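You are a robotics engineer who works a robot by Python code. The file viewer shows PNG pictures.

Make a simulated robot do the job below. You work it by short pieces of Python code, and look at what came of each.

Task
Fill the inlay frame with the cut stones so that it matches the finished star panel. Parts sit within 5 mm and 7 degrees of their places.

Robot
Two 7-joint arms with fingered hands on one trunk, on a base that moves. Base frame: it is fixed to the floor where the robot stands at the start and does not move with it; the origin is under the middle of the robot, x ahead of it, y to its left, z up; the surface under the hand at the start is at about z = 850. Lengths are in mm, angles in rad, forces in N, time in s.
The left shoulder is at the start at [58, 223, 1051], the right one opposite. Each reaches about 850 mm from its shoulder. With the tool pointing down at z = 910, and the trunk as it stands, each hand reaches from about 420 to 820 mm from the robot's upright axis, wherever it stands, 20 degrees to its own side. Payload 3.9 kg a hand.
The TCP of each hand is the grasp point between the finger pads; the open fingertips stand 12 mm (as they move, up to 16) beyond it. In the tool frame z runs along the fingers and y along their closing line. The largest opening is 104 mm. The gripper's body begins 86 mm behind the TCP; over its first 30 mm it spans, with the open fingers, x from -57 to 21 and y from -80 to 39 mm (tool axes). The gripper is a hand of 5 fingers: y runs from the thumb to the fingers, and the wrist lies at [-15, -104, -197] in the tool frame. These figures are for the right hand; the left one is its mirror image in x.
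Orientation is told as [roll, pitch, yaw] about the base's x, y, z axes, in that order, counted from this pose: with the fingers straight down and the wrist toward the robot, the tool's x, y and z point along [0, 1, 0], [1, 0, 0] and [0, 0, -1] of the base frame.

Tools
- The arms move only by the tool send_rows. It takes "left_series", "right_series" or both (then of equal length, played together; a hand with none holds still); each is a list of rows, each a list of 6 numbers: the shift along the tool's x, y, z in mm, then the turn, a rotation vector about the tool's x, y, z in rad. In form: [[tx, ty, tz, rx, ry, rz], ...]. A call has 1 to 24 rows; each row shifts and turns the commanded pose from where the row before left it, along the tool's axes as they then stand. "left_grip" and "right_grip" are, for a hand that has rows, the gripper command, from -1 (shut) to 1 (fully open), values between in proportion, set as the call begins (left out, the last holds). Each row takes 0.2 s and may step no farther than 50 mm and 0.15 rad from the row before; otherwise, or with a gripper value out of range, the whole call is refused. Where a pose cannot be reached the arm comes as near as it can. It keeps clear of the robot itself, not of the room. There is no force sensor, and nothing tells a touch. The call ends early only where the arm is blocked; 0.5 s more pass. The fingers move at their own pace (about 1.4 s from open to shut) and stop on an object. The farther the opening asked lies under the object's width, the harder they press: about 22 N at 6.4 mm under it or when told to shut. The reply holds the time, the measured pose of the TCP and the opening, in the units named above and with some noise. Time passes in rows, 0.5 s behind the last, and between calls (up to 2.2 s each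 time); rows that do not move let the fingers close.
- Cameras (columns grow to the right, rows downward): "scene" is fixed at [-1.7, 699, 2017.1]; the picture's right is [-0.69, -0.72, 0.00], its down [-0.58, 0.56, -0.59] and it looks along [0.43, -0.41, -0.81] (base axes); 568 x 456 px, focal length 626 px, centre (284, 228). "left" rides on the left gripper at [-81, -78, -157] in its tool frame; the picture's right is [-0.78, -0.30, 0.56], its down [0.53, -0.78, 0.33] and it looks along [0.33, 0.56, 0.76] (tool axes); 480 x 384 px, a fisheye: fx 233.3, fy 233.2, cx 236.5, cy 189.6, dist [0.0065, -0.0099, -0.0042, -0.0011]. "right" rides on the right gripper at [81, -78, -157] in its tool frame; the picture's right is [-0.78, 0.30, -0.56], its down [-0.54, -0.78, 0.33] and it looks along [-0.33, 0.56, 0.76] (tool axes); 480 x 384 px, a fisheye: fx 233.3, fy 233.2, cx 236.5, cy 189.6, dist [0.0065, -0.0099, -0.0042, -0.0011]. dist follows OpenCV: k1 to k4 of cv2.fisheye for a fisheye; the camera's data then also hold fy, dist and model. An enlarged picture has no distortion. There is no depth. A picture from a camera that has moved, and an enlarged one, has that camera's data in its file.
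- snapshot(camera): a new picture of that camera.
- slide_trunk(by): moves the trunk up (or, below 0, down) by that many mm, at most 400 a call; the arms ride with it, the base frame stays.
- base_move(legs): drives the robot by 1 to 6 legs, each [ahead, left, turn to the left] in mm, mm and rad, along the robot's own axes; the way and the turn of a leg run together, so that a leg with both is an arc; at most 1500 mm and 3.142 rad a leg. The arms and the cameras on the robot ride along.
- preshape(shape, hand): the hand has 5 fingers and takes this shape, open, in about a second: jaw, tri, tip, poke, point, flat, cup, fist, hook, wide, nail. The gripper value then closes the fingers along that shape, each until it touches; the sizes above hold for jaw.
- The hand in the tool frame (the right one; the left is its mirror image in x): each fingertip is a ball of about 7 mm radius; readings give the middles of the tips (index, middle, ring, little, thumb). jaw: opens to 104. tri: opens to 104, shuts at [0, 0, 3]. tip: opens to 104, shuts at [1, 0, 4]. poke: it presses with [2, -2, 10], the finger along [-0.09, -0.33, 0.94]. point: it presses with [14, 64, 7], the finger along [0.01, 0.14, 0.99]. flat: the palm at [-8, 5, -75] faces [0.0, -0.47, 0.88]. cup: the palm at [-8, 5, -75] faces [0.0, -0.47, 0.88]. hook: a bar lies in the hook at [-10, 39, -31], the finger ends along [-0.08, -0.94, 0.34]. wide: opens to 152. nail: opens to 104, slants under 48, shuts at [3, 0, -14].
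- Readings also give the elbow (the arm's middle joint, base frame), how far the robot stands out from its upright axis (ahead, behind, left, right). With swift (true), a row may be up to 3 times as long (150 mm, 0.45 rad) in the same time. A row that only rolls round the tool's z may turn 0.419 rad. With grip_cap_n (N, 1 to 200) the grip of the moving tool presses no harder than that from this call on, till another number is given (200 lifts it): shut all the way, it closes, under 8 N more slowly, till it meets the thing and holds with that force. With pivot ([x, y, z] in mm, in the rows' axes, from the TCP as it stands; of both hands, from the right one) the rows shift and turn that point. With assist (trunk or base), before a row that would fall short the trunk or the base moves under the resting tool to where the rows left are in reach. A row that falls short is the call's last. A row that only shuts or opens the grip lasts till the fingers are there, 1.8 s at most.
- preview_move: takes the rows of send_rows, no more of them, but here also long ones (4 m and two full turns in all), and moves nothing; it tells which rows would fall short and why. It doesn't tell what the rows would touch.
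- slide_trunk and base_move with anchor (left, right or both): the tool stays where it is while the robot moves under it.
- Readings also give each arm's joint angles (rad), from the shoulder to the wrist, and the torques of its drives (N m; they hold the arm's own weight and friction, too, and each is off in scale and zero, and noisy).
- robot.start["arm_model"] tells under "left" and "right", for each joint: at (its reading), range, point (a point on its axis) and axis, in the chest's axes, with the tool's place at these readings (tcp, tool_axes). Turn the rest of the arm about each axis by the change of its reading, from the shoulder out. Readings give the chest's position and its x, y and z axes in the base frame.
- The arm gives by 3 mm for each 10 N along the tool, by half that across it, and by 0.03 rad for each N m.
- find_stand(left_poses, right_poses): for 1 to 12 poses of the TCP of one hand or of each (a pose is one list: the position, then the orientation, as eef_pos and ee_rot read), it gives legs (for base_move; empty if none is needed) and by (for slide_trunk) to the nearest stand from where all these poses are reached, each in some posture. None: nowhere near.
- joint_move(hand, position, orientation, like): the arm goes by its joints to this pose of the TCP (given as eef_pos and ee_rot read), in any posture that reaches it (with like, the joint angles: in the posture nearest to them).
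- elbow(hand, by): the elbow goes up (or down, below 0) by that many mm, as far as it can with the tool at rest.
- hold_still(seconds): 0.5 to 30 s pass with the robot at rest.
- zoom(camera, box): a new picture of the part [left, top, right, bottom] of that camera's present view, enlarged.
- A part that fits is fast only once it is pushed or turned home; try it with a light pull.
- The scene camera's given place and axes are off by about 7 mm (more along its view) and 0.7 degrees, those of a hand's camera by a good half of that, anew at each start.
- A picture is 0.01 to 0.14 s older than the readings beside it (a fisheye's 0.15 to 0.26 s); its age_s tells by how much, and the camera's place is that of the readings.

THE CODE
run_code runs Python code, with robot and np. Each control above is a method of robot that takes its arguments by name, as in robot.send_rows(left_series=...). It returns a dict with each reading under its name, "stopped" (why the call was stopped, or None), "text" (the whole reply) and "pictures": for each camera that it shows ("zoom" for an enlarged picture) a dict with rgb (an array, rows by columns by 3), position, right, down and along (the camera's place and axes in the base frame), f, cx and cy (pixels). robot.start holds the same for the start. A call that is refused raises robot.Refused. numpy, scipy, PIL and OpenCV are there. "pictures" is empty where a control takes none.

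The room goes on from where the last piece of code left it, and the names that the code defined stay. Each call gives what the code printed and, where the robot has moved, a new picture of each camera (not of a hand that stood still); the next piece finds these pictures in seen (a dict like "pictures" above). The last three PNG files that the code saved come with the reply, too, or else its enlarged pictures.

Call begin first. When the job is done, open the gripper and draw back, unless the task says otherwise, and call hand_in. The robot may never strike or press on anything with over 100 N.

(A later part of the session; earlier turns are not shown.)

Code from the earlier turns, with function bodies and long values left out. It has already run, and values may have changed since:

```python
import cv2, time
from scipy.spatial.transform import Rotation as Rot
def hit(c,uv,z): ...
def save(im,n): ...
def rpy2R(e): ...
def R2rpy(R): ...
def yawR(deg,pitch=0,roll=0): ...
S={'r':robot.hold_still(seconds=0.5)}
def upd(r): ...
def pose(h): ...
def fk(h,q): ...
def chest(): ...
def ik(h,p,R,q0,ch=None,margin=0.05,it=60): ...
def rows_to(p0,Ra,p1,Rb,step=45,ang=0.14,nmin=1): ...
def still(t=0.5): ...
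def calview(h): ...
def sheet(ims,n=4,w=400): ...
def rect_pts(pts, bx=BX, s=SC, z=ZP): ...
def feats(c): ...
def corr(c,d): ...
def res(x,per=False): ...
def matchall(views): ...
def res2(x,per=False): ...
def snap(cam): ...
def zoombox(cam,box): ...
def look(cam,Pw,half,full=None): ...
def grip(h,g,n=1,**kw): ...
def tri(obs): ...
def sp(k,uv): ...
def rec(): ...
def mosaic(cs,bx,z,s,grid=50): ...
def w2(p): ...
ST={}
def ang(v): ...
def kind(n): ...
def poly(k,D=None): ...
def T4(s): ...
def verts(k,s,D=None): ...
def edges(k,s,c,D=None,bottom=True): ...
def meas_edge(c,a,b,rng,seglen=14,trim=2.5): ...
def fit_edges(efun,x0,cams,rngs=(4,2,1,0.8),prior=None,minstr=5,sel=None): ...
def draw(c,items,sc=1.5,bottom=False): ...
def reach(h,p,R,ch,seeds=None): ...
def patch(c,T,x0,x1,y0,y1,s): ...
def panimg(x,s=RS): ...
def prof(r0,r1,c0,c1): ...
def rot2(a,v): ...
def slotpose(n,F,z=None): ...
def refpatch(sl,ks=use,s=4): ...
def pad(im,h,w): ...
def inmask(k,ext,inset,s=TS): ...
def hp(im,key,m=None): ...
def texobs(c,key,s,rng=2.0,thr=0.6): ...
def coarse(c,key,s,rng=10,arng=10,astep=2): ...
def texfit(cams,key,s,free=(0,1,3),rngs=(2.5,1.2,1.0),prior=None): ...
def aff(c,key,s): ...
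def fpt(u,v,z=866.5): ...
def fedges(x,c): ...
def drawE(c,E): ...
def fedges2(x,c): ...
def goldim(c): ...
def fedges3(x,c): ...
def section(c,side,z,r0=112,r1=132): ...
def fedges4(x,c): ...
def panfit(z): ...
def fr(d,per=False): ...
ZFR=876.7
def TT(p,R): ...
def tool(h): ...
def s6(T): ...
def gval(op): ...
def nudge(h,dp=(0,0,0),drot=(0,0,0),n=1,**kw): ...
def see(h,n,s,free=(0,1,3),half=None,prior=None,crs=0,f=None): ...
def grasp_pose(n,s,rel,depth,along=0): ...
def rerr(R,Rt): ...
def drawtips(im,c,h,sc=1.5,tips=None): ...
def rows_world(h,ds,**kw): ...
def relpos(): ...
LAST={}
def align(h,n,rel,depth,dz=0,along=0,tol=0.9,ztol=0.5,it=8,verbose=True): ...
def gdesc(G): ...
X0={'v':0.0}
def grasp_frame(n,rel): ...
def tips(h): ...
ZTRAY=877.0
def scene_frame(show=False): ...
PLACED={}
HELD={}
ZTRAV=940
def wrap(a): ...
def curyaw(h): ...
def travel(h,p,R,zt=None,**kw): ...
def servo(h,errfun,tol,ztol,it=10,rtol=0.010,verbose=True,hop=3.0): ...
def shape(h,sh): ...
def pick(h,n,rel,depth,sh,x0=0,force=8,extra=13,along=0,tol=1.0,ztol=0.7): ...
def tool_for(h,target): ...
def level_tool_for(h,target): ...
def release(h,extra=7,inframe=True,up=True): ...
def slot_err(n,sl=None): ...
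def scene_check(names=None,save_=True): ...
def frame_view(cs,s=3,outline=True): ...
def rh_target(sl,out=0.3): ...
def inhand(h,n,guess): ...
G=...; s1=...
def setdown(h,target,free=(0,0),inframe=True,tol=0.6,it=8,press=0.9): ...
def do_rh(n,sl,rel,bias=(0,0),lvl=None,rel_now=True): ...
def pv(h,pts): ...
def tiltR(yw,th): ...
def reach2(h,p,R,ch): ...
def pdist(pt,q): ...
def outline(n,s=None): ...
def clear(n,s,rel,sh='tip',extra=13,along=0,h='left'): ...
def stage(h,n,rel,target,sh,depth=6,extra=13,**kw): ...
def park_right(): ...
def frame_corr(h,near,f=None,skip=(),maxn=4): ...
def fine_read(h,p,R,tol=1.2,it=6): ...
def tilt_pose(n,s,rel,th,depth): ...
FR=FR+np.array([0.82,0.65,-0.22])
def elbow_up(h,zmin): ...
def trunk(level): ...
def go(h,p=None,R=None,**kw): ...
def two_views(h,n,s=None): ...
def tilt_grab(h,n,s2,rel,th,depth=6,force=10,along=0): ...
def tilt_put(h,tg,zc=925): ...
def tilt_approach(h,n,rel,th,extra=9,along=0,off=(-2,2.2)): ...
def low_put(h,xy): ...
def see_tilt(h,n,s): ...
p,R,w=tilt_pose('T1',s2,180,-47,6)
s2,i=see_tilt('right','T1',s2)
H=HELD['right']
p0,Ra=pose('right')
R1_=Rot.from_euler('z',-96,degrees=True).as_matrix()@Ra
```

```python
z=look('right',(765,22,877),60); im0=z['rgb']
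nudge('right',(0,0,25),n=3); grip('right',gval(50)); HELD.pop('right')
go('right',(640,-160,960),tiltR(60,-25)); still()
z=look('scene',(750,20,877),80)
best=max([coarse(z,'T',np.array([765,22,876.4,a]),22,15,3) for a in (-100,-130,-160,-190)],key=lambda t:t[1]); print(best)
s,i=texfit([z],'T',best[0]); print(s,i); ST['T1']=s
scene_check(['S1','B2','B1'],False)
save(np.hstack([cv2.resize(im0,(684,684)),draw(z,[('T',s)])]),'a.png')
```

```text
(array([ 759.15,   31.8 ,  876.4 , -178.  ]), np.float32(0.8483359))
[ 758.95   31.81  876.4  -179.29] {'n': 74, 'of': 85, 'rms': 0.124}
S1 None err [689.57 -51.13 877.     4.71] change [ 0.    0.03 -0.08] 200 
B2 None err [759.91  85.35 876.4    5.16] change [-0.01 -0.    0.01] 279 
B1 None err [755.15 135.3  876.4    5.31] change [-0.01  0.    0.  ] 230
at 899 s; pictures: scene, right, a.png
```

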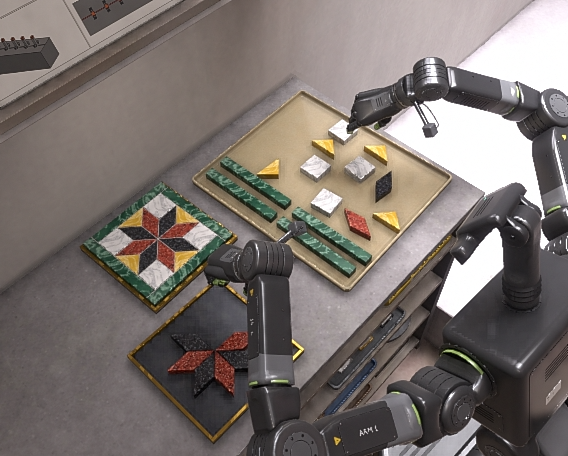

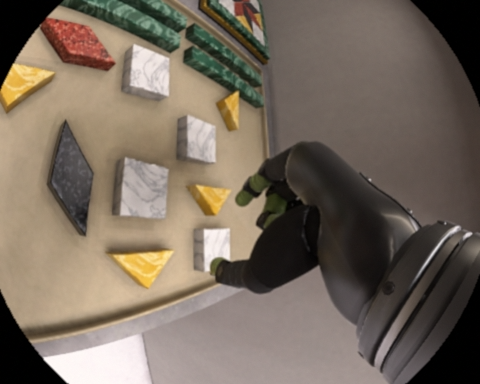

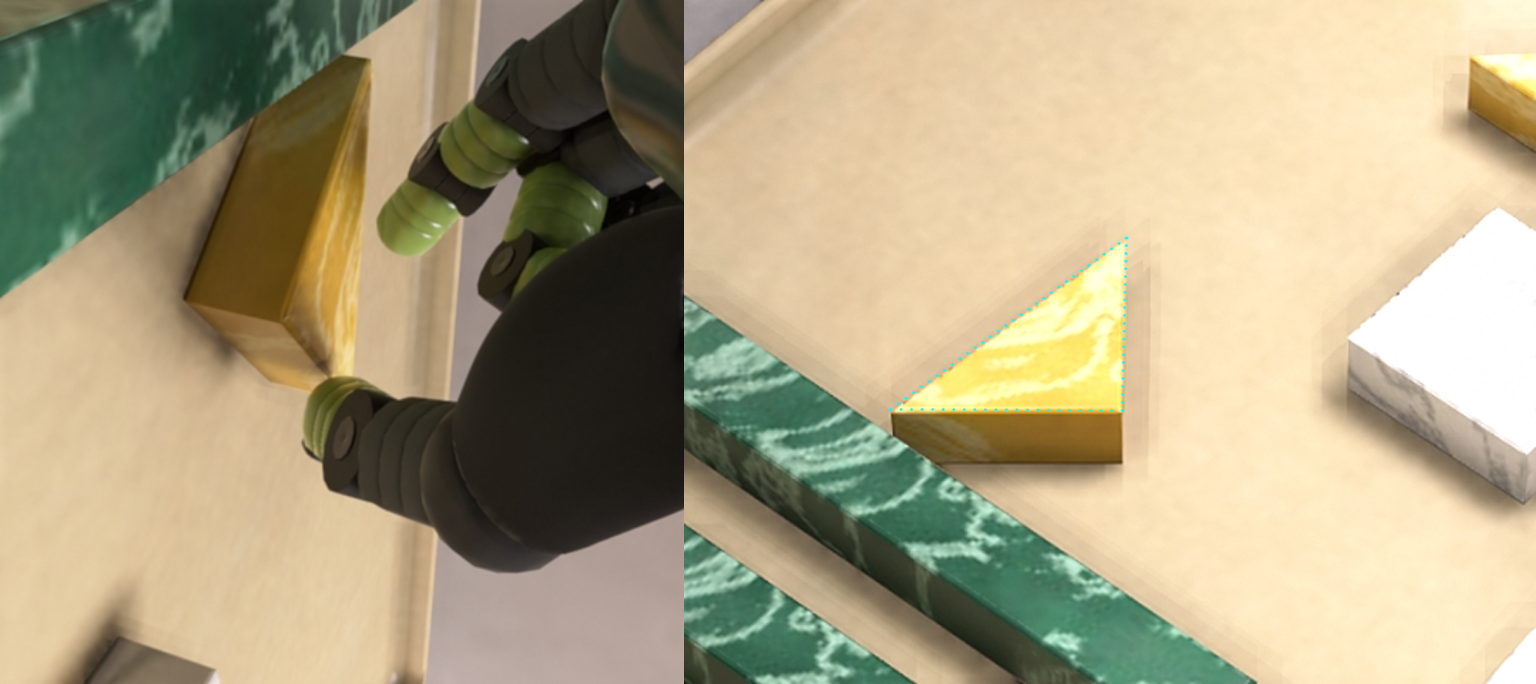

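```python
go('right',(560,-300,980),yawR(30)); park_right(); trunk(0); print(S['r']['left_elbow'],S['r']['right_elbow'],pose('left')[0])
elbow_up('left',1080)
X0['h']='left'
for n,rel in [('K2',112.5),('R2',67.5),('T1',180),('S1',0),('S4',180),('S3',-90)]:
    p,R,w=grasp_pose(n,ST[n],rel,5); print(n,round(wrap(ST[n][3]+rel)),clear(n,ST[n],rel),pv('left',[(np.r_[p[:2],940],R),(p,R)]))
```

```text
[236.8, 502.5, 1081.6] [213.1, -513.2, 1057.5] [ 540.3  330.8 1040.1]
K2 42 ((np.float64(15.7), 'S4'), (np.float64(29.7), 'S4')) every row is in reach
R2 57 ((np.float64(8.7), 'T4'), (np.float64(18.6), 'S3')) every row is in reach
T1 1 ((np.float64(31.0), 'B2'), (np.float64(4.6), 'B2')) every row is in reach
S1 5 ((np.float64(36.2), 'S3'), (np.float64(31.6), 'T2')) every row is in reach
S4 -90 ((np.float64(10.9), 'T3'), (np.float64(29.7), 'K2')) every row is in reach
S3 -80 ((np.float64(5.2), 'B4'), (np.float64(18.6), 'R2')) every row is in reach
at 904 s; pictures: scene, right, left
```

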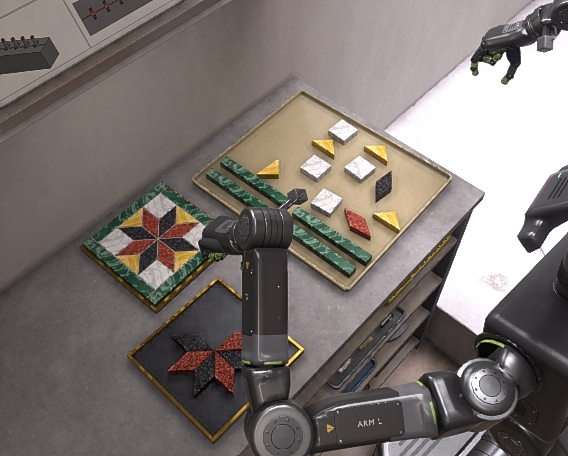

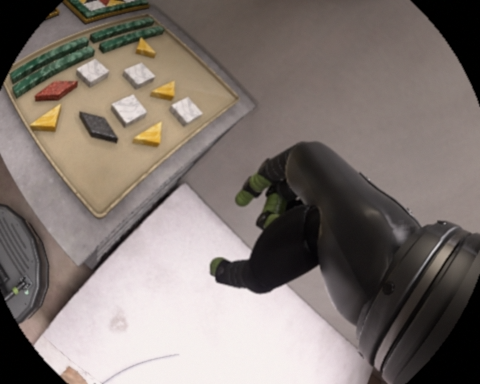

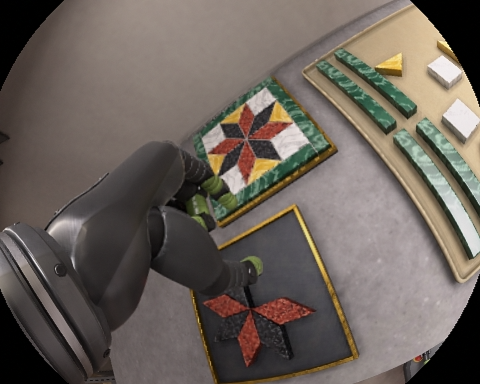

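```python
def held_state(h,target,skip=()):
    H=HELD[h]; f=snap(h); s,G,i=inhand(h,H['n'],s6(tool(h)@H['G'])); assert i['n']>12,i; H['G']=G
    # remove this stone's own scale bias along the line of sight
    v=s[:3]-f['position']; s=s.copy(); s[:3]-=v/v[2]*H['bias']
    c,used=frame_corr(h,target,f,skip=skip); s[:2]+=c; LAST['used']=used; LAST['s6']=s
    return s
_pick=pick
def pick(h,n,rel,depth,sh,**kw):
    _pick(h,n,rel,depth,sh,**kw); H=HELD[h]; H['bias']=float(np.clip(-H['dz'],-1.5,1.5))*0.7
def hover(h,target,dz,off=(0,0),tol=0.8,ztol=1.0,it=7,hop=2.0,verbose=True,skip=()):
    def ef():
        s=held_state(h,target,skip); return np.r_[target[:2]+off-s[:2],target[2]+dz-s[2]],np.array([0,0,np.radians(wrap(target[3]-s[3]))])
    r=servo(h,ef,tol,ztol,it,0.014,verbose,hop); print('   refs',LAST['used'],'tilt',LAST['s6'][4:]); return r
def arrive(h,target,off,dz=27):
    p,R=level_tool_for(h,target); off=np.r_[off,0]
    travel(h,p+off,R); go(h,p+off+[0,0,dz],R,step=16); still()
def shot(h,n,s=None):
    z=look(h,ST[n][:3] if s is None else s[:3],70); return drawtips(draw(z,[]),z,h,tips=tips(h))
pick('left','K2',112.5,4.5,'tip',x0=-3,tol=1.0,ztol=0.9)
t=rh_target('Ks6'); fr=rot2(t[3]+67.5,(1,0))
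arrive('left',t,fr*5); hover('left',t,26,fr*5,tol=1.5,ztol=2)
nudge('left',(0,0,-21),n=4); still(); hover('left',t,4,fr*2.0,tol=1.0,ztol=1.2)
save(shot('left','K2',LAST['s6']),'a.png')
```

```text
e 2 [-0.55  0.36  0.7 ] [-0.09 -0.08 -0.11] ok
   e 3 [ 0.63 -0.99  0.2 ] [-0.09 -0.08  0.02] ok
picked K2 in tool [ 1.19 -0.37 -2.67] yaw/tilt [-112.46   -1.86   -1.  ] (was z -0.8) {'n': 100, 'of': 123, 'rms': 0.173} open 32.9
   e 0 [ 0.82 -0.6  -0.48] [0.   0.   0.74] ok
   refs [('R1', [-0.1, -0.0]), ('K3', [-0.3, 0.0]), ('K4', [-0.1, -0.0]), ('R4', [-0.2, 0.0])] tilt [-0.84 -2.57]
   e 0 [-3.18  1.29 -3.44] [ 0.    0.   -0.55] 
   e 1 [ 0.01 -2.2   2.56] [0.   0.   0.73] 
   e 2 [ 0.48 -0.2   0.14] [0.   0.   0.77] ok
   refs [('R1', [0.0, -0.4]), ('K4', [0.1, -0.5])] tilt [-1.58 -2.24]
at 936 s; pictures: scene, left, a.png
```

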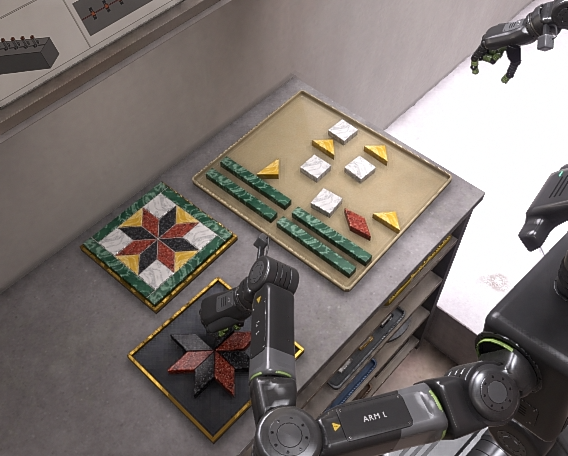

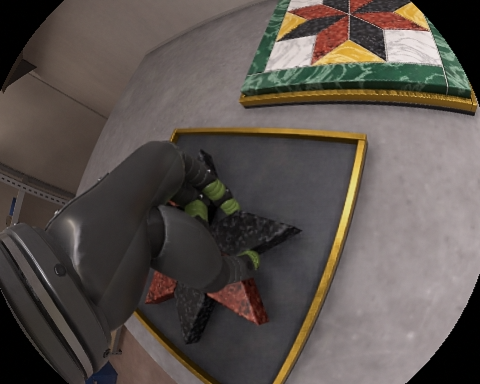

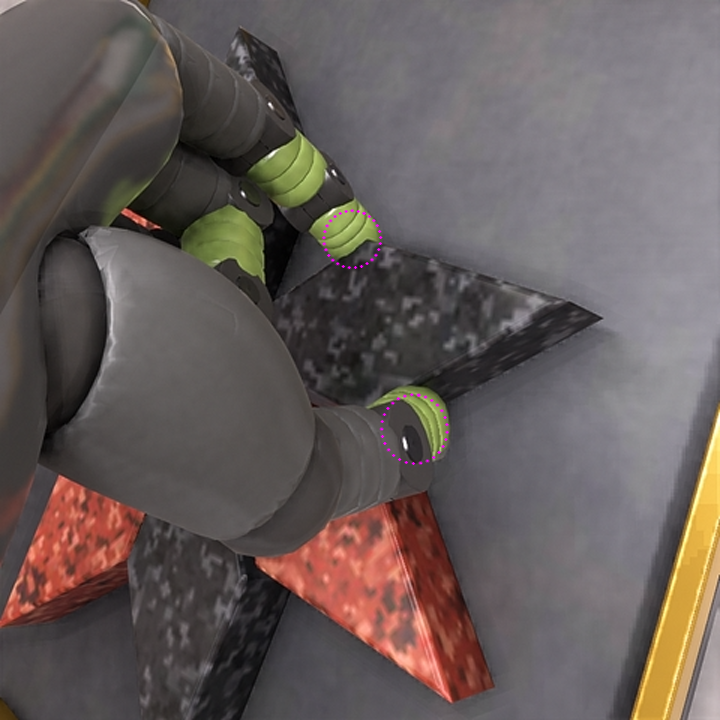

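```python
def land(h,target,tol=0.7,it=8,press=1.0):
    H=HELD[h]; n=H['n']
    def ef():
        s=held_state(h,target); tl=np.abs(s[4:]).max()
        ez=target[2]-s[2]
        down=abs(ez)<0.9 and tl<1.3
        if down:
            f=snap(h); s3,i,z=see(h,n,np.r_[s[:2],target[2],s[3]],f=f); c,u=frame_corr(h,target,f); s3[:2]+=c; s=s3
        LAST['s']=np.r_[s[:2],target[2],s[3]]; print('     z',round(ez,1),'tilt',round(tl,1),LAST['used'])
        return np.r_[target[:2]-s[:2],0 if down else min(ez,0)-press],np.array([0,0,np.radians(wrap(target[3]-s[3]))])
    r=servo(h,ef,tol,0.5,it,0.012,True,2.5); ST[n]=LAST['s']; return r
nudge('left',np.r_[-fr*1.5,0]+[0.3,-0.1,0],(0,0,np.radians(0.6))); nudge('left',(0,0,-5),n=3); still()
land('left',t); print(slot_err('K2','Ks6'))
save(shot('left','K2'),'a.png')
```

```text
z -0.5 tilt 1.1 [('R1', [-1.3, 0.5]), ('K4', [-1.2, 0.6])]
   e 0 [-0.83 -1.29  0.  ] [ 0.    0.   -0.13] 
     z -0.6 tilt 1.2 [('R1', [1.5, 0.6]), ('K4', [1.6, 0.4])]
   e 1 [-0.46  0.2   0.  ] [0.   0.   0.17] ok
[ 0.57 -0.51 -0.17]
at 940 s; pictures: scene, left, a.png
```

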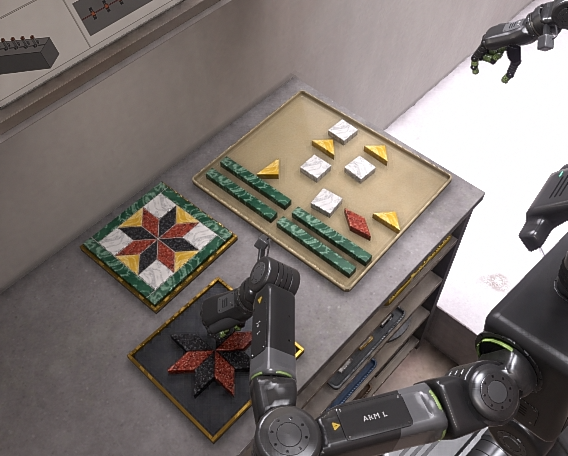

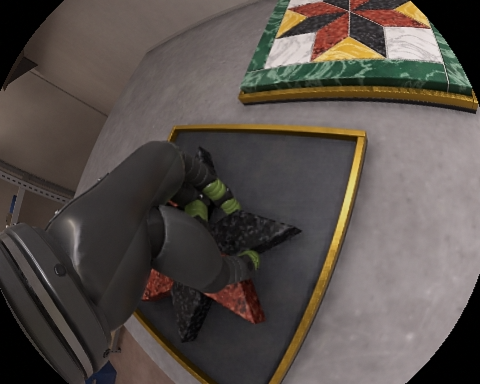

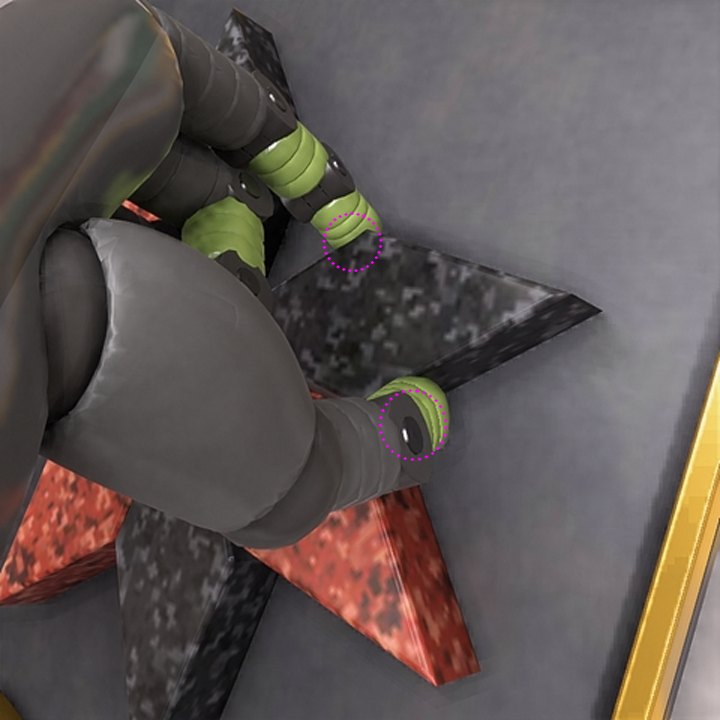

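```python
release('left'); PLACED['K2']='Ks6'
def away(): travel('left',np.r_[620,0,ZTRAV+10],yawR(-10)); still()
away(); scene_check()
```

```text
released K2 moved [ 0.02 -0.15  0.    0.09] {'n': 104, 'of': 129, 'rms': 0.188} [('R1', [0.8, 0.9]), ('K4', [0.9, 1.0])]
K3 Ks0 err [-0.13  0.78 -0.36] change [0.01 0.   0.01] 142 
R3 Rs1 err [-0.9   0.07  0.55] change [-0.02 -0.02 -0.02] 154 
K1 Ks2 err [-0.01 -0.38  0.04] change [ 0.01  0.07 -0.01] 136 
R4 Rs3 err [ 0.1   0.8  -0.34] change [-0.    0.01 -0.01] 132 
K4 Ks4 err [-1.61  1.79 -2.96] change [-0.    0.   -0.02] 127 
R1 Rs5 err [0.33 1.05 0.4 ] change [ 0.07 -0.04  0.  ] 144 
K2 Ks6 err [ 0.54 -0.86 -0.29] change [-0.03 -0.2  -0.21] 126
at 949 s; pictures: scene, left, frame.png
```

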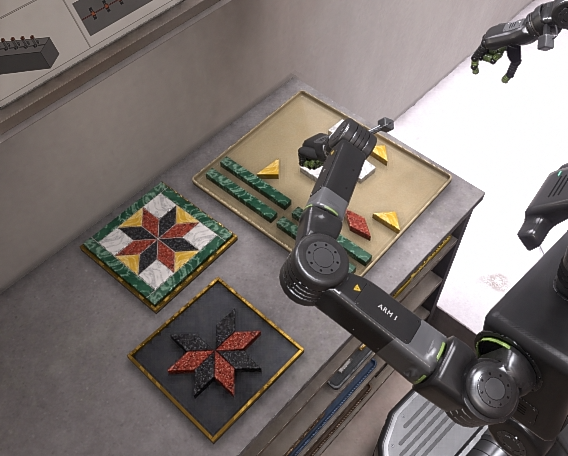

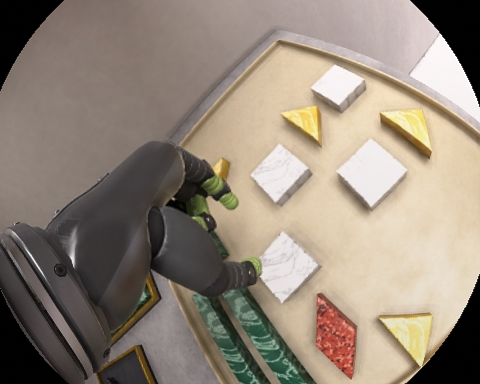

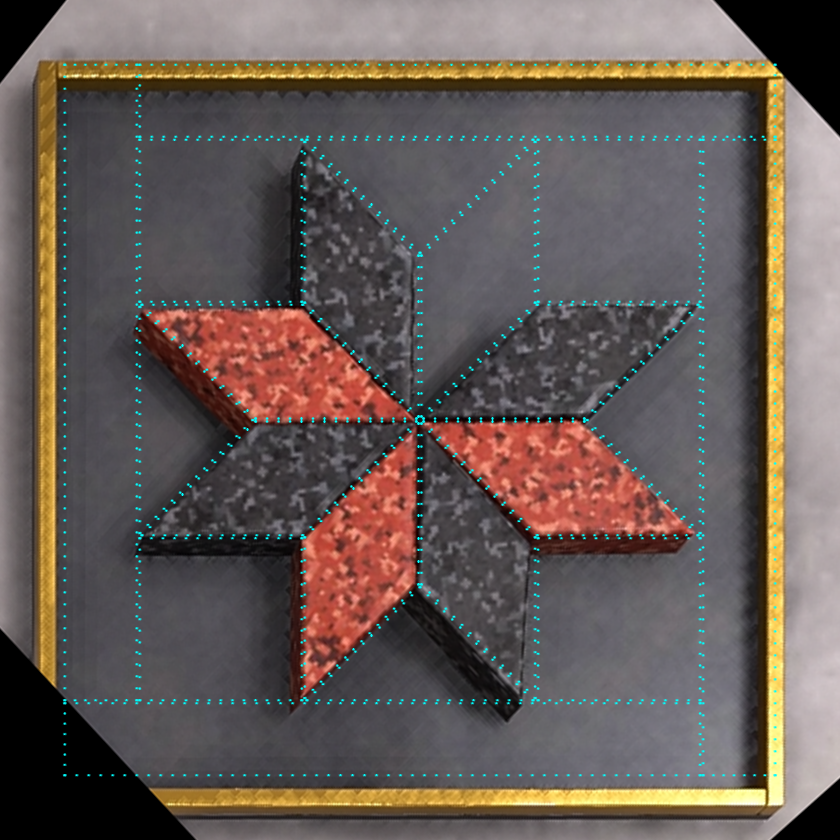

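```python
pick('left','R2',67.5,2.5,'tip',x0=0,tol=0.7,ztol=0.6)
t=rh_target('Rs7',0.3); t[:2]+=rot2(FR[2],(0.2,0.3)); fr=rot2(t[3],(1,0))
arrive('left',t,fr*8); hover('left',t,25,fr*8,tol=1.0,ztol=2); print(gdesc(HELD['left']['G']))
def hang_dz(h): return 11.5-HELD[h]['G'][2,3]-HELD[h]['bias']
dz=hang_dz('left'); print('hang',dz)
nudge('left',(0,0,-(25-dz)+1.5),n=4); still(); hover('left',t,dz+1,fr*5,tol=1.2,ztol=1.5)
save(shot('left','R2',LAST['s6']),'a.png')
```

```text
e 1 [ 0.15 -1.25 -1.4 ] [ 0.11 -0.14 -0.  ] ok
   e 4 [0.03 0.77 0.7 ] [ 0.21 -0.2   0.14] ok
picked R2 in tool [-0.19 -1.42 -0.19] yaw/tilt [-67.47   0.59   0.08] (was z -0.2) {'n': 127, 'of': 132, 'rms': 0.167} open 33.6
   e 0 [ 1.33 -1.21 -0.62] [0.   0.   0.22] 
   e 1 [ 0.94 -1.57 -1.08] [0.   0.   0.23] 
   e 2 [ 0.57 -0.92  0.84] [ 0.    0.   -0.04] ok
   refs [('K3', [1.1, -0.4]), ('K2', [1.1, -0.6]), ('R1', [1.1, -0.8]), ('K1', [1.1, -0.7])] tilt [-0.2   0.13]
in tool [-0.87 -1.87  0.07] yaw/tilt [-67.34   0.37   0.01]
hang 10.946084913384846
   e 0 [-2.97 -1.02  0.84] [ 0.    0.   -0.24] 
   e 1 [-0.4   0.45  0.34] [ 0.    0.   -0.88] 
   e 2 [-0.01  0.1   0.22] [0.   0.   1.71] 
   e 3 [-0.22  0.83 -1.49] [ 0.    0.   -0.63] ok
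   refs [('K3', [0.8, 0.7]), ('K2', [0.4, 0.2]), ('R1', [0.3, 0.2]), ('K4', [0.2, 0.3])] tilt [-0.63  0.46]
at 983 s; pictures: scene, left, a.png
```

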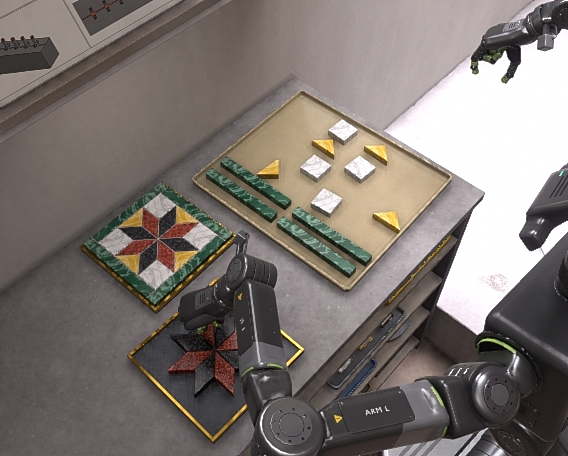

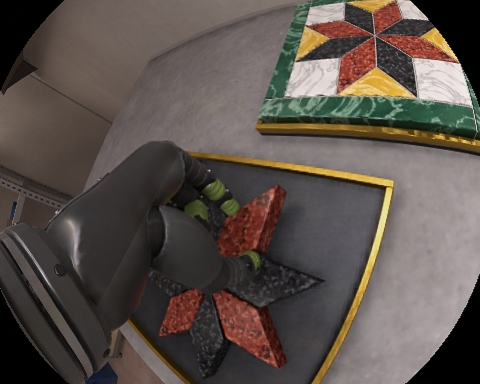

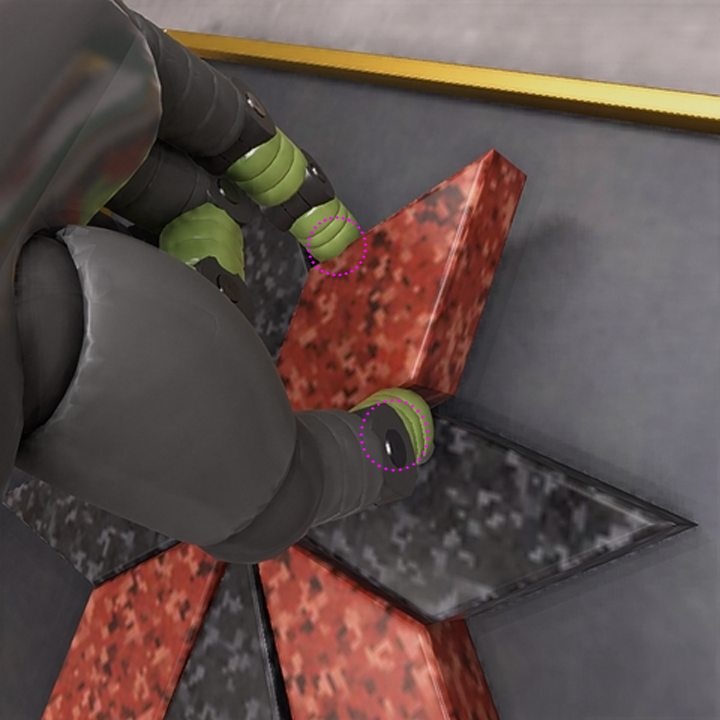

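```python
nudge('left',np.r_[-fr*3.5,0],n=3); nudge('left',(0,0,-2),n=2); still()
hover('left',t,dz-0.5,fr*0.3,tol=0.8,ztol=0.9,it=8,hop=1.5)
s=LAST['s6']; print(s-np.r_[t,0,0]); ST['R2']=np.r_[s[:2],ZFR,s[3]]
im0=shot('left','R2')
release('left',extra=6,up=False); PLACED['R2']='Rs7'
print(see('left','R2',np.r_[ST['R2'],0,0],(0,1,2,3,4,5))[:2])
save(np.hstack([im0,shot('left','R2')]),'a.png')
nudge('left',(0,0,20),n=3); away(); scene_check()
```

```text
e 0 [-0.4   0.87  0.23] [ 0.    0.   -1.06] 
   e 1 [-1.16  0.01  0.55] [0.   0.   0.33] 
   e 2 [-0.6   0.13  0.54] [0.   0.   1.21] 
   e 3 [-0.34  0.36 -0.23] [ 0.    0.   -0.69] ok
   refs [('K3', [0.5, -1.0]), ('K2', [0.4, -0.9]), ('R1', [0.5, -0.9]), ('K4', [0.6, -1.0])] tilt [-1.27 -0.2 ]
[   0.62   -0.46   10.68 -359.31   -1.27   -0.2 ]
released R2 moved [0.41 0.28 0.   0.01] {'n': 132, 'of': 144, 'rms': 0.155} [('K2', [0.5, -1.0]), ('K3', [0.8, -0.8]), ('R1', [0.6, -1.0]), ('K4', [0.7, -1.1])]
(array([535.8 , 420.5 , 876.67, -18.05,   0.11,   0.58]), {'n': 138, 'of': 144, 'rms': 0.164})
K3 Ks0 err [ 0.12  1.   -0.91] change [ 0.23  0.23 -0.55] 139 
R3 Rs1 err [-0.91  0.1   0.51] change [-0.02  0.03 -0.04] 154 
K1 Ks2 err [-0.   -0.38  0.08] change [0.   0.   0.04] 136 
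R4 Rs3 err [ 0.1   0.8  -0.34] change [-0.  0. -0.] 134 
K4 Ks4 err [-1.61  1.79 -2.94] change [ 0.   -0.    0.01] 129 
R1 Rs5 err [0.33 1.05 0.4 ] change [-0. -0.  0.] 145 
K2 Ks6 err [ 0.51 -0.88 -0.19] change [-0.03 -0.02  0.1 ] 125 
R2 Rs7 err [ 1.48 -0.15  0.81] change [-0.02 -0.1   0.11] 145
at 1000 s; pictures: scene, left, a.png, frame.png
```

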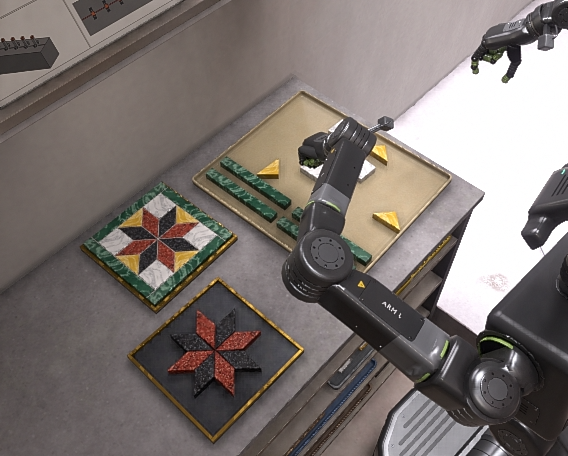

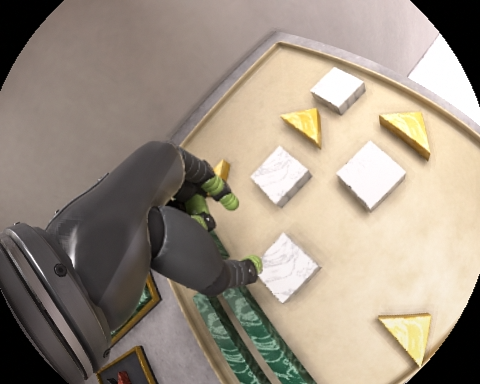

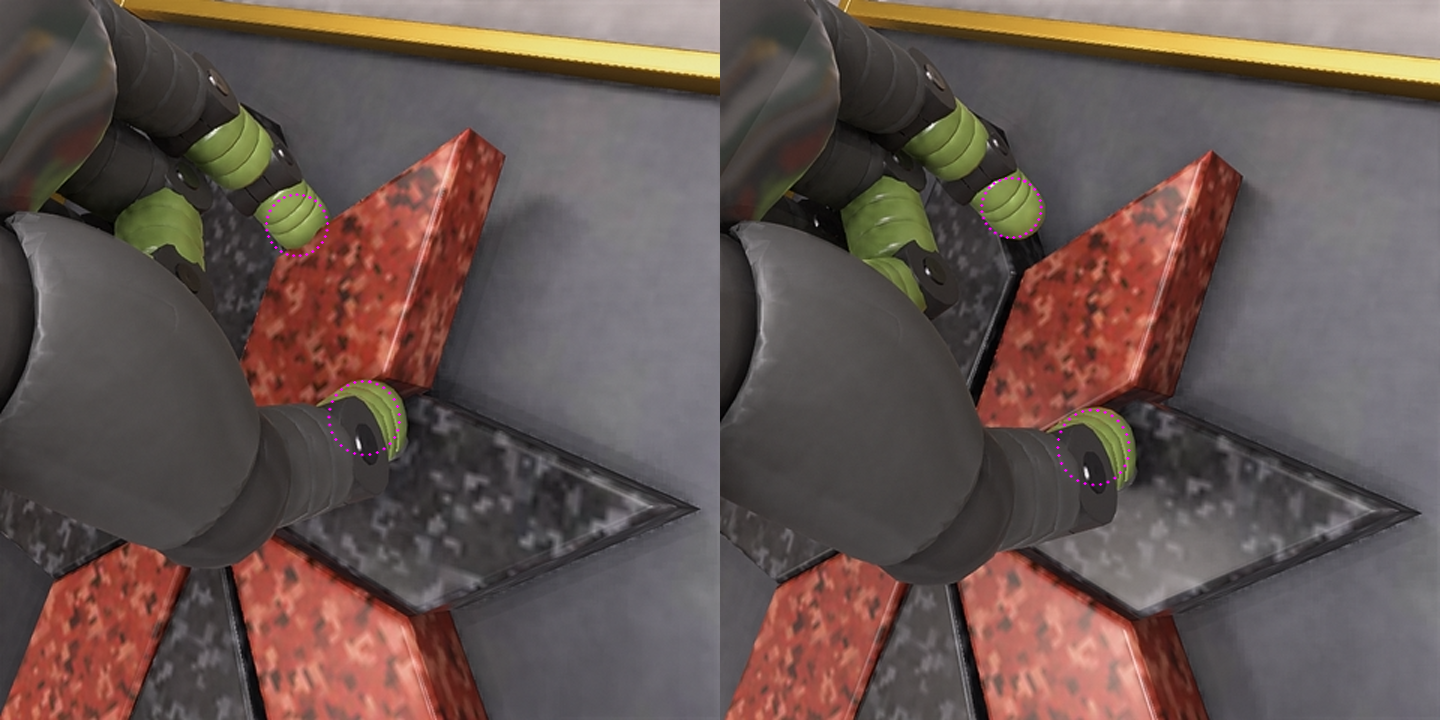

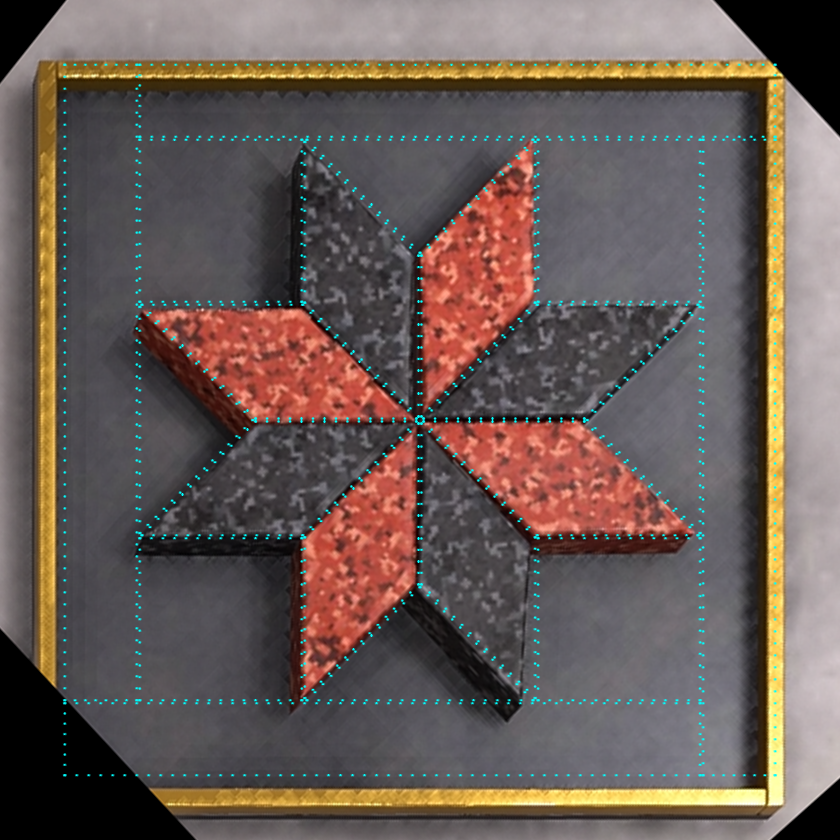

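```python
shape('left','poke'); still(); print(S['r']['left_fingertips'],S['r']['left_opening'])
z=look('left',pose('left')[0],60); z2=look('scene',pose('left')[0]+[0,0,30],80)
save(np.hstack([drawtips(draw(z,[]),z,'left',tips=S['r']['left_fingertips'])[:680],drawtips(draw(z2,[]),z2,'left',tips=S['r']['left_fingertips'])[:680]]),'a.png')
```

```text
[[-3.1, 0.8, 2.9], [8.8, -4.1, -46.8], [25.2, -7.0, -55.2], [37.2, -8.3, -62.2], [-5.9, -2.7, -41.3]] 0.1
at 1002 s; pictures: scene, left, a.png
```

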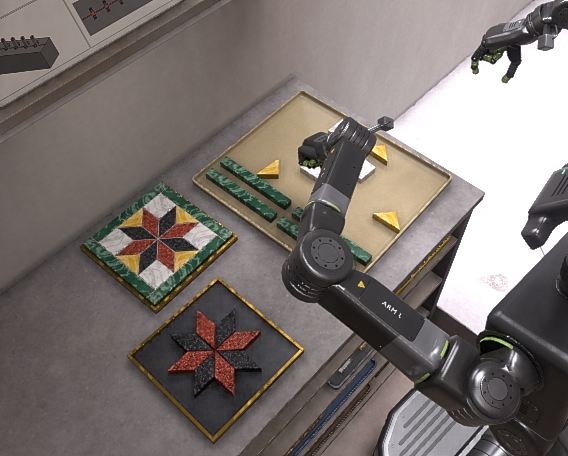

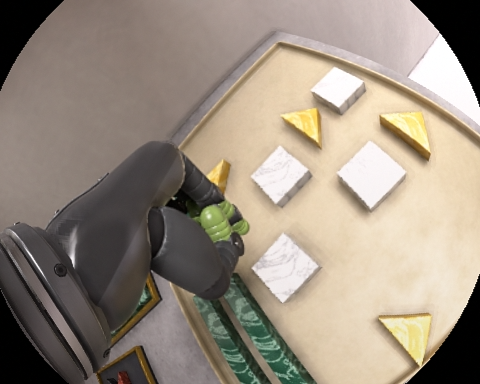

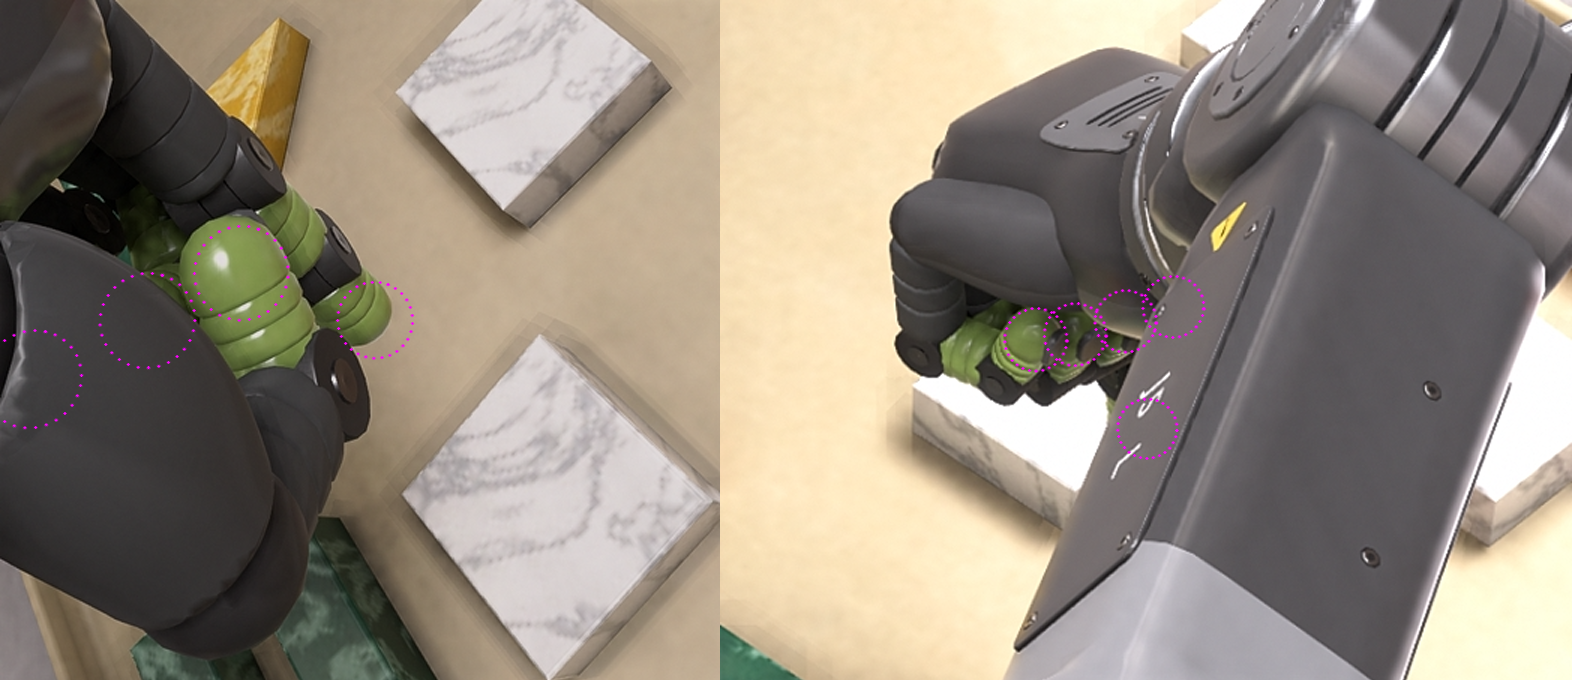

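```python
def stone_now(h,n,skip=()):
    f=snap(h); s,i,z=see(h,n,ST[n],f=f)
    if i['n']<20: s,i,z=see(h,n,ST[n],f=f,crs=4)
    assert i['n']>=12,i
    c,used=frame_corr(h,ST[n],f,skip=(n,)+tuple(skip)); s[:2]+=c; LAST['z']=z; LAST['used']=used; LAST['c']=c
    return s
def push(n,face,frac,yw,target=None,depth=6,gap=5,goal=0.3,skip=(),maxtravel=None,lift=True,h='left'):
    """push stone n at a point of its face (index, fraction) along the inward normal until that point is at its place"""
    q=poly(kind(n)); a,b=q[face],q[(face+1)%len(q)]; pb=a+frac*(b-a); d=(b-a)/np.linalg.norm(b-a); nb=np.array([-d[1],d[0]])
    t=slotpose(PLACED[n],FR) if target is None else target
    pt=lambda s:s[:2]+rot2(s[3],pb); nw=rot2(ST[n][3],nb); rem=lambda s:(pt(t)-pt(s))@nw
    C=pt(ST[n])-nw*(7+gap); cl=min((pdist(C,outline(m))-7,m) for m in PLACED if m!=n); print('push',n,'by',round(rem(ST[n]),1),'dir',round(ang(nw)),'clear',cl)
    R=yawR(yw); p=np.r_[C,ZFR-depth]-R@np.array([-1.0,1.0,3.0])
    travel(h,p,R); go(h,np.r_[p[:2],ZFR+18],R,step=15); still()
    s=stone_now(h,n,skip); pc=pose(h)[0]
    nudge(h,np.r_[p[:2]-LAST['c']-pc[:2],0]); nudge(h,(0,0,p[2]-pc[2]),n=4); still()
    tr=0; r0=rem(s); mt=maxtravel or gap+r0+9
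    while True:
        s=stone_now(h,n,skip); r=rem(s); print('   travel %.1f remaining %.2f'%(tr,r),round(pose(h)[0][2],1),len(LAST['used']))
        if r<goal or tr>mt: break
        st=float(np.clip(r*0.6,0.6,2.0)); nudge(h,np.r_[nw*st,0],n=2); tr+=st; still()
    ST[n]=s; im=shot(h,n)
    nudge(h,np.r_[-nw*4,0],n=2)
    if lift: nudge(h,(0,0,25),n=3)
    print('  now',slot_err(n)); return im
def tips(h): return [S['r'][h+'_fingertips'][j] for j in {'tip':(0,4),'poke':(0,)}.get(S['r'][h+'_shape'],(0,1,4))]
# rhombus faces: 0 = outer (tip -> +y vertex), 3 = outer (-y vertex -> tip)
im=push('K4',3,0.72,35,skip=('R1',)); save(im,'a.png')
away(); scene_check()
```

```text
push K4 by 4.0 dir -44 clear (np.float64(31.203446510892142), 'R4')
   travel 0.0 remaining 3.99 873.0 4
   travel 2.0 remaining 3.47 873.4 4
   travel 4.0 remaining 1.11 872.9 4
   travel 4.7 remaining 1.10 872.9 4
   travel 5.3 remaining 0.38 872.9 4
   travel 5.9 remaining 0.16 873.0 4
  now [-0.49  0.06  0.38]
K3 Ks0 err [ 0.12  1.   -0.91] change [-0.  0. -0.] 140 
R3 Rs1 err [-0.91  0.1   0.5 ] change [-0.  0. -0.] 154 
K1 Ks2 err [-0.   -0.38  0.08] change [ 0.  0. -0.] 139 
R4 Rs3 err [ 0.1   0.8  -0.34] change [ 0. -0.  0.] 132 
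K4 Ks4 err [-0.22  0.32  0.26] change [ 0.25  0.28 -0.12] 127 
R1 Rs5 err [0.32 1.04 0.41] change [-0. -0.  0.] 145 
K2 Ks6 err [ 0.51 -0.88 -0.2 ] change [-0.   -0.   -0.01] 125 
R2 Rs7 err [ 1.48 -0.15  0.81] change [0.   0.   0.01] 145
at 1025 s; pictures: scene, left, a.png, frame.png
```

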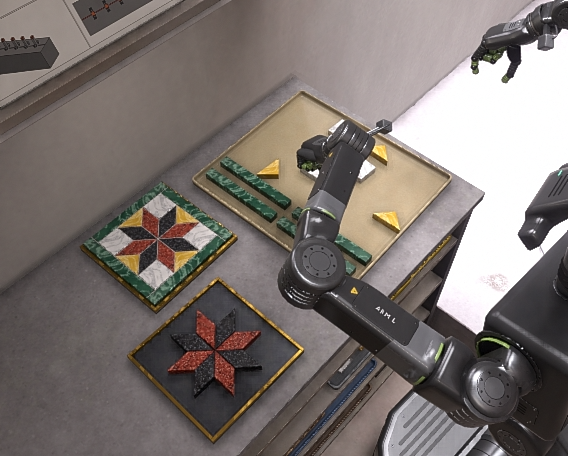

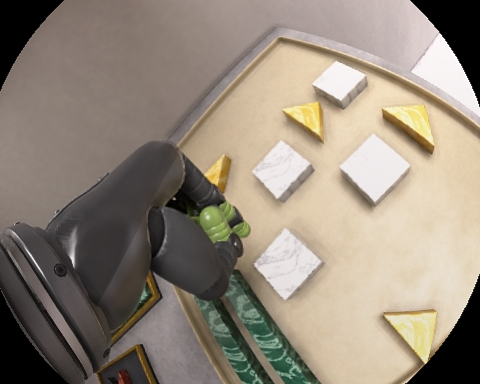

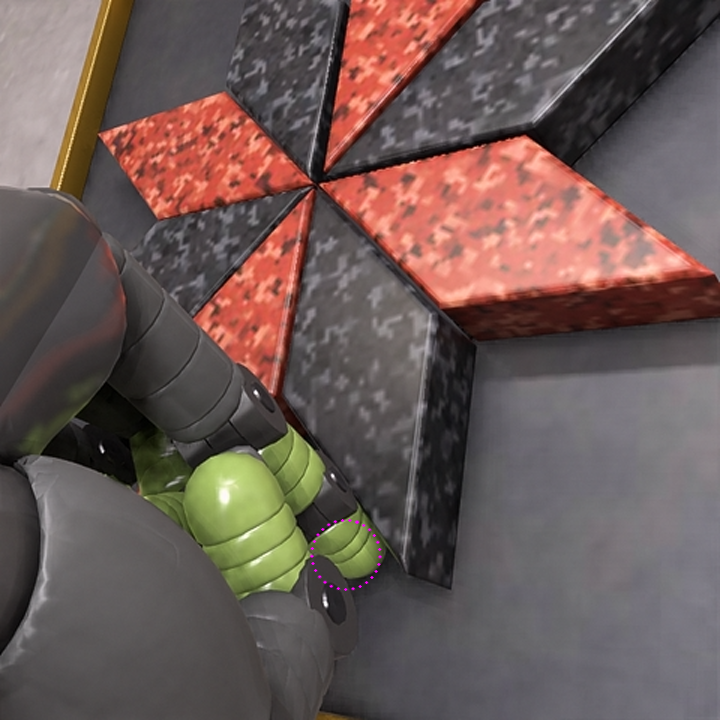

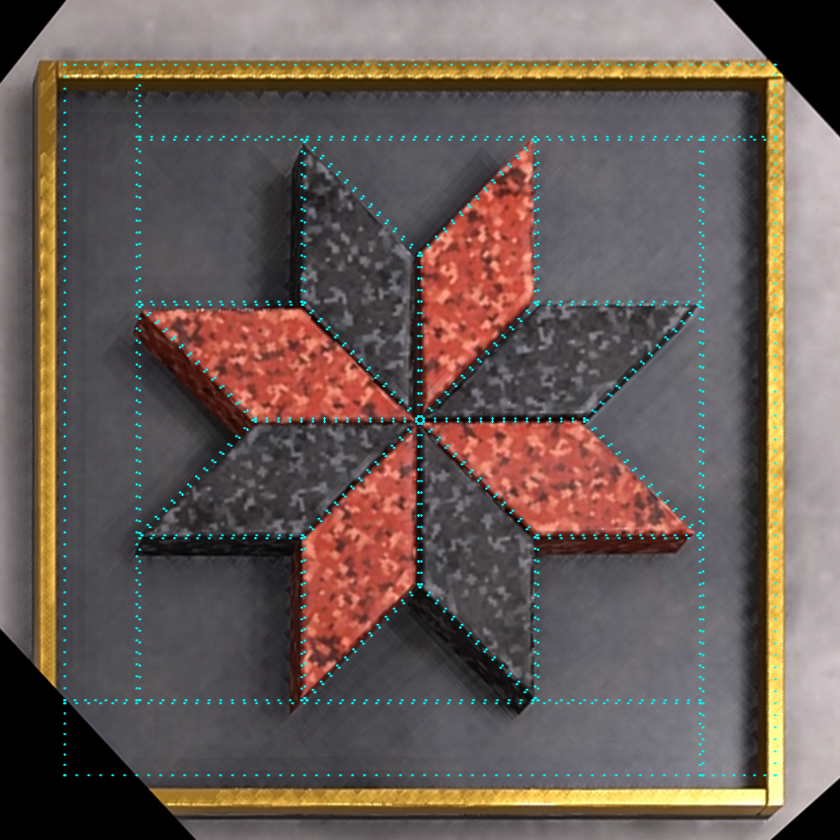

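```python
im=push('R2',0,0.5,-35,gap=7,skip=('K2',))
away(); scene_check(save_=False)
def hang_in(n,sl,rel,sh,fr,off=5,final=0.3,depth=2.5,force=8,lvl=None,bias=(0,0),picked=False,h='left',tol=0.8):
    if not picked: pick(h,n,rel,depth,sh,tol=0.9,ztol=0.6,force=force)
    if lvl is not None: travel(h,np.r_[560,150,ZTRAV],pose(h)[1]); trunk(lvl)
    t=slotpose(sl,FR,ZFR); t[:2]+=rot2(FR[2],bias); fr=rot2(FR[2],fr)
    arrive(h,t,fr*(off+1)); hover(h,t,25,fr*(off+1),tol=1.5,ztol=2,verbose=False); print(gdesc(HELD[h]['G']))
    dz=hang_dz(h)+(0.5 if sh=='tri' else 0); print('hang',dz)
    nudge(h,(0,0,-(25-dz)+1.5),n=4); still(); hover(h,t,dz+1,fr*(off*0.6),tol=1.5,ztol=1.5,verbose=False)
    nudge(h,np.r_[-fr*(off*0.6-final)*0.7,0],n=2); nudge(h,(0,0,-1.5),n=2); still()
    hover(h,t,dz-0.5,fr*final,tol=tol,ztol=0.9,it=8,hop=1.5)
    s=LAST['s6']; ST[n]=np.r_[s[:2],ZFR,s[3]]; print('hanging at',slot_err(n,sl),s[2]-ZFR)
    LAST['im0']=shot(h,n)
def let_in(n,sl,h='left'):
    release(h,extra=7,up=False); PLACED[n]=sl
    s,i,z=see(h,n,np.r_[ST[n],0,0],(0,1,2,3,4,5)); print('lies',s,i,slot_err(n))
    save(np.hstack([LAST['im0'],shot(h,n)]),'a.png')
    nudge(h,(0,0,20),n=3)
hang_in('S1','Ss0',0,'tri',(1,1),off=4,bias=(0,0.4))
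save(LAST['im0'],'a.png')
```

```text
push R2 by 1.2 dir -131 clear (np.float64(21.707804973720044), 'K3')
   travel 0.0 remaining 1.40 873.2 4
   travel 0.8 remaining 1.45 872.7 4
   travel 1.7 remaining 1.22 871.9 4
   travel 2.4 remaining 1.23 873.2 4
   travel 3.2 remaining 1.28 872.9 4
   travel 3.9 remaining 1.28 872.9 4
   travel 4.7 remaining 1.23 872.2 4
   travel 5.4 remaining 1.41 872.9 4
   travel 6.3 remaining 1.40 872.9 4
   travel 7.1 remaining 1.22 872.1 4
   travel 7.9 remaining 0.83 872.0 4
   travel 8.5 remaining 0.77 871.7 4
   travel 9.1 remaining -0.71 873.0 4
  now [ 0.85 -1.33 -1.02]
K3 Ks0 err [ 0.12  0.99 -0.9 ] change [-0.   -0.02  0.01] 138 
R3 Rs1 err [-0.91  0.11  0.51] change [0.   0.   0.01] 149 
K1 Ks2 err [-0.05 -0.4   0.13] change [-0.04 -0.02  0.05] 124 
R4 Rs3 err [ 0.09  0.79 -0.36] change [-0.   -0.   -0.02] 131 
K4 Ks4 err [-0.21  0.35  0.32] change [0.   0.03 0.06] 123 
R1 Rs5 err [0.32 1.04 0.41] change [ 0.   -0.01  0.  ] 146 
K2 Ks6 err [ 0.54 -0.87 -0.05] change [0.04 0.01 0.14] 120 
R2 Rs7 err [ 0.64 -1.14 -1.08] change [-0.22  0.18 -0.05] 148 
   e 0 [0.76 0.04 0.5 ] [-0.32  0.38 -0.03] ok
   e 5 [-0.6   0.77  0.2 ] [ 0.01 -0.17 -0.55] ok
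picked S1 in tool [ 0.58 -0.32  2.6 ] yaw/tilt [-0.45 -1.44 -0.57] (was z 2.1) {'n': 182, 'of': 196, 'rms': 0.154} open 48.4
   e 1 [-0.39  0.3  -1.06] [0.   0.   0.36] ok
   refs [('K3', [0.0, 1.0]), ('R3', [0.1, 1.0]), ('K1', [-0.0, 1.0]), ('R2', [-0.0, 0.9])] tilt [ 0.66 -0.67]
in tool [-0.23 -0.35  1.9 ] yaw/tilt [-0.72  0.67 -0.77]
hang 10.858758127211853
   e 1 [-0.15 -0.3  -0.11] [0.   0.   0.31] ok
   refs [('K3', [0.8, -0.1]), ('R3', [0.7, -0.2]), ('K1', [0.7, -0.3]), ('R2', [0.8, -0.3])] tilt [ 0.5  -0.64]
   e 0 [-0.66 -1.74 -1.17] [0.   0.   0.34] 
   e 1 [-1.05  0.5   0.57] [0.   0.   0.31] 
   e 2 [0.27 0.42 0.61] [0.   0.   0.36] ok
   refs [('K3', [0.0, 0.5]), ('R3', [0.1, 0.3]), ('K1', [0.1, 0.4]), ('R2', [-0.0, 0.4])] tilt [-0.96 -0.77]
hanging at [ 0.01  0.3  -0.36] 9.753312400280493
at 1093 s; pictures: scene, left, a.png
```

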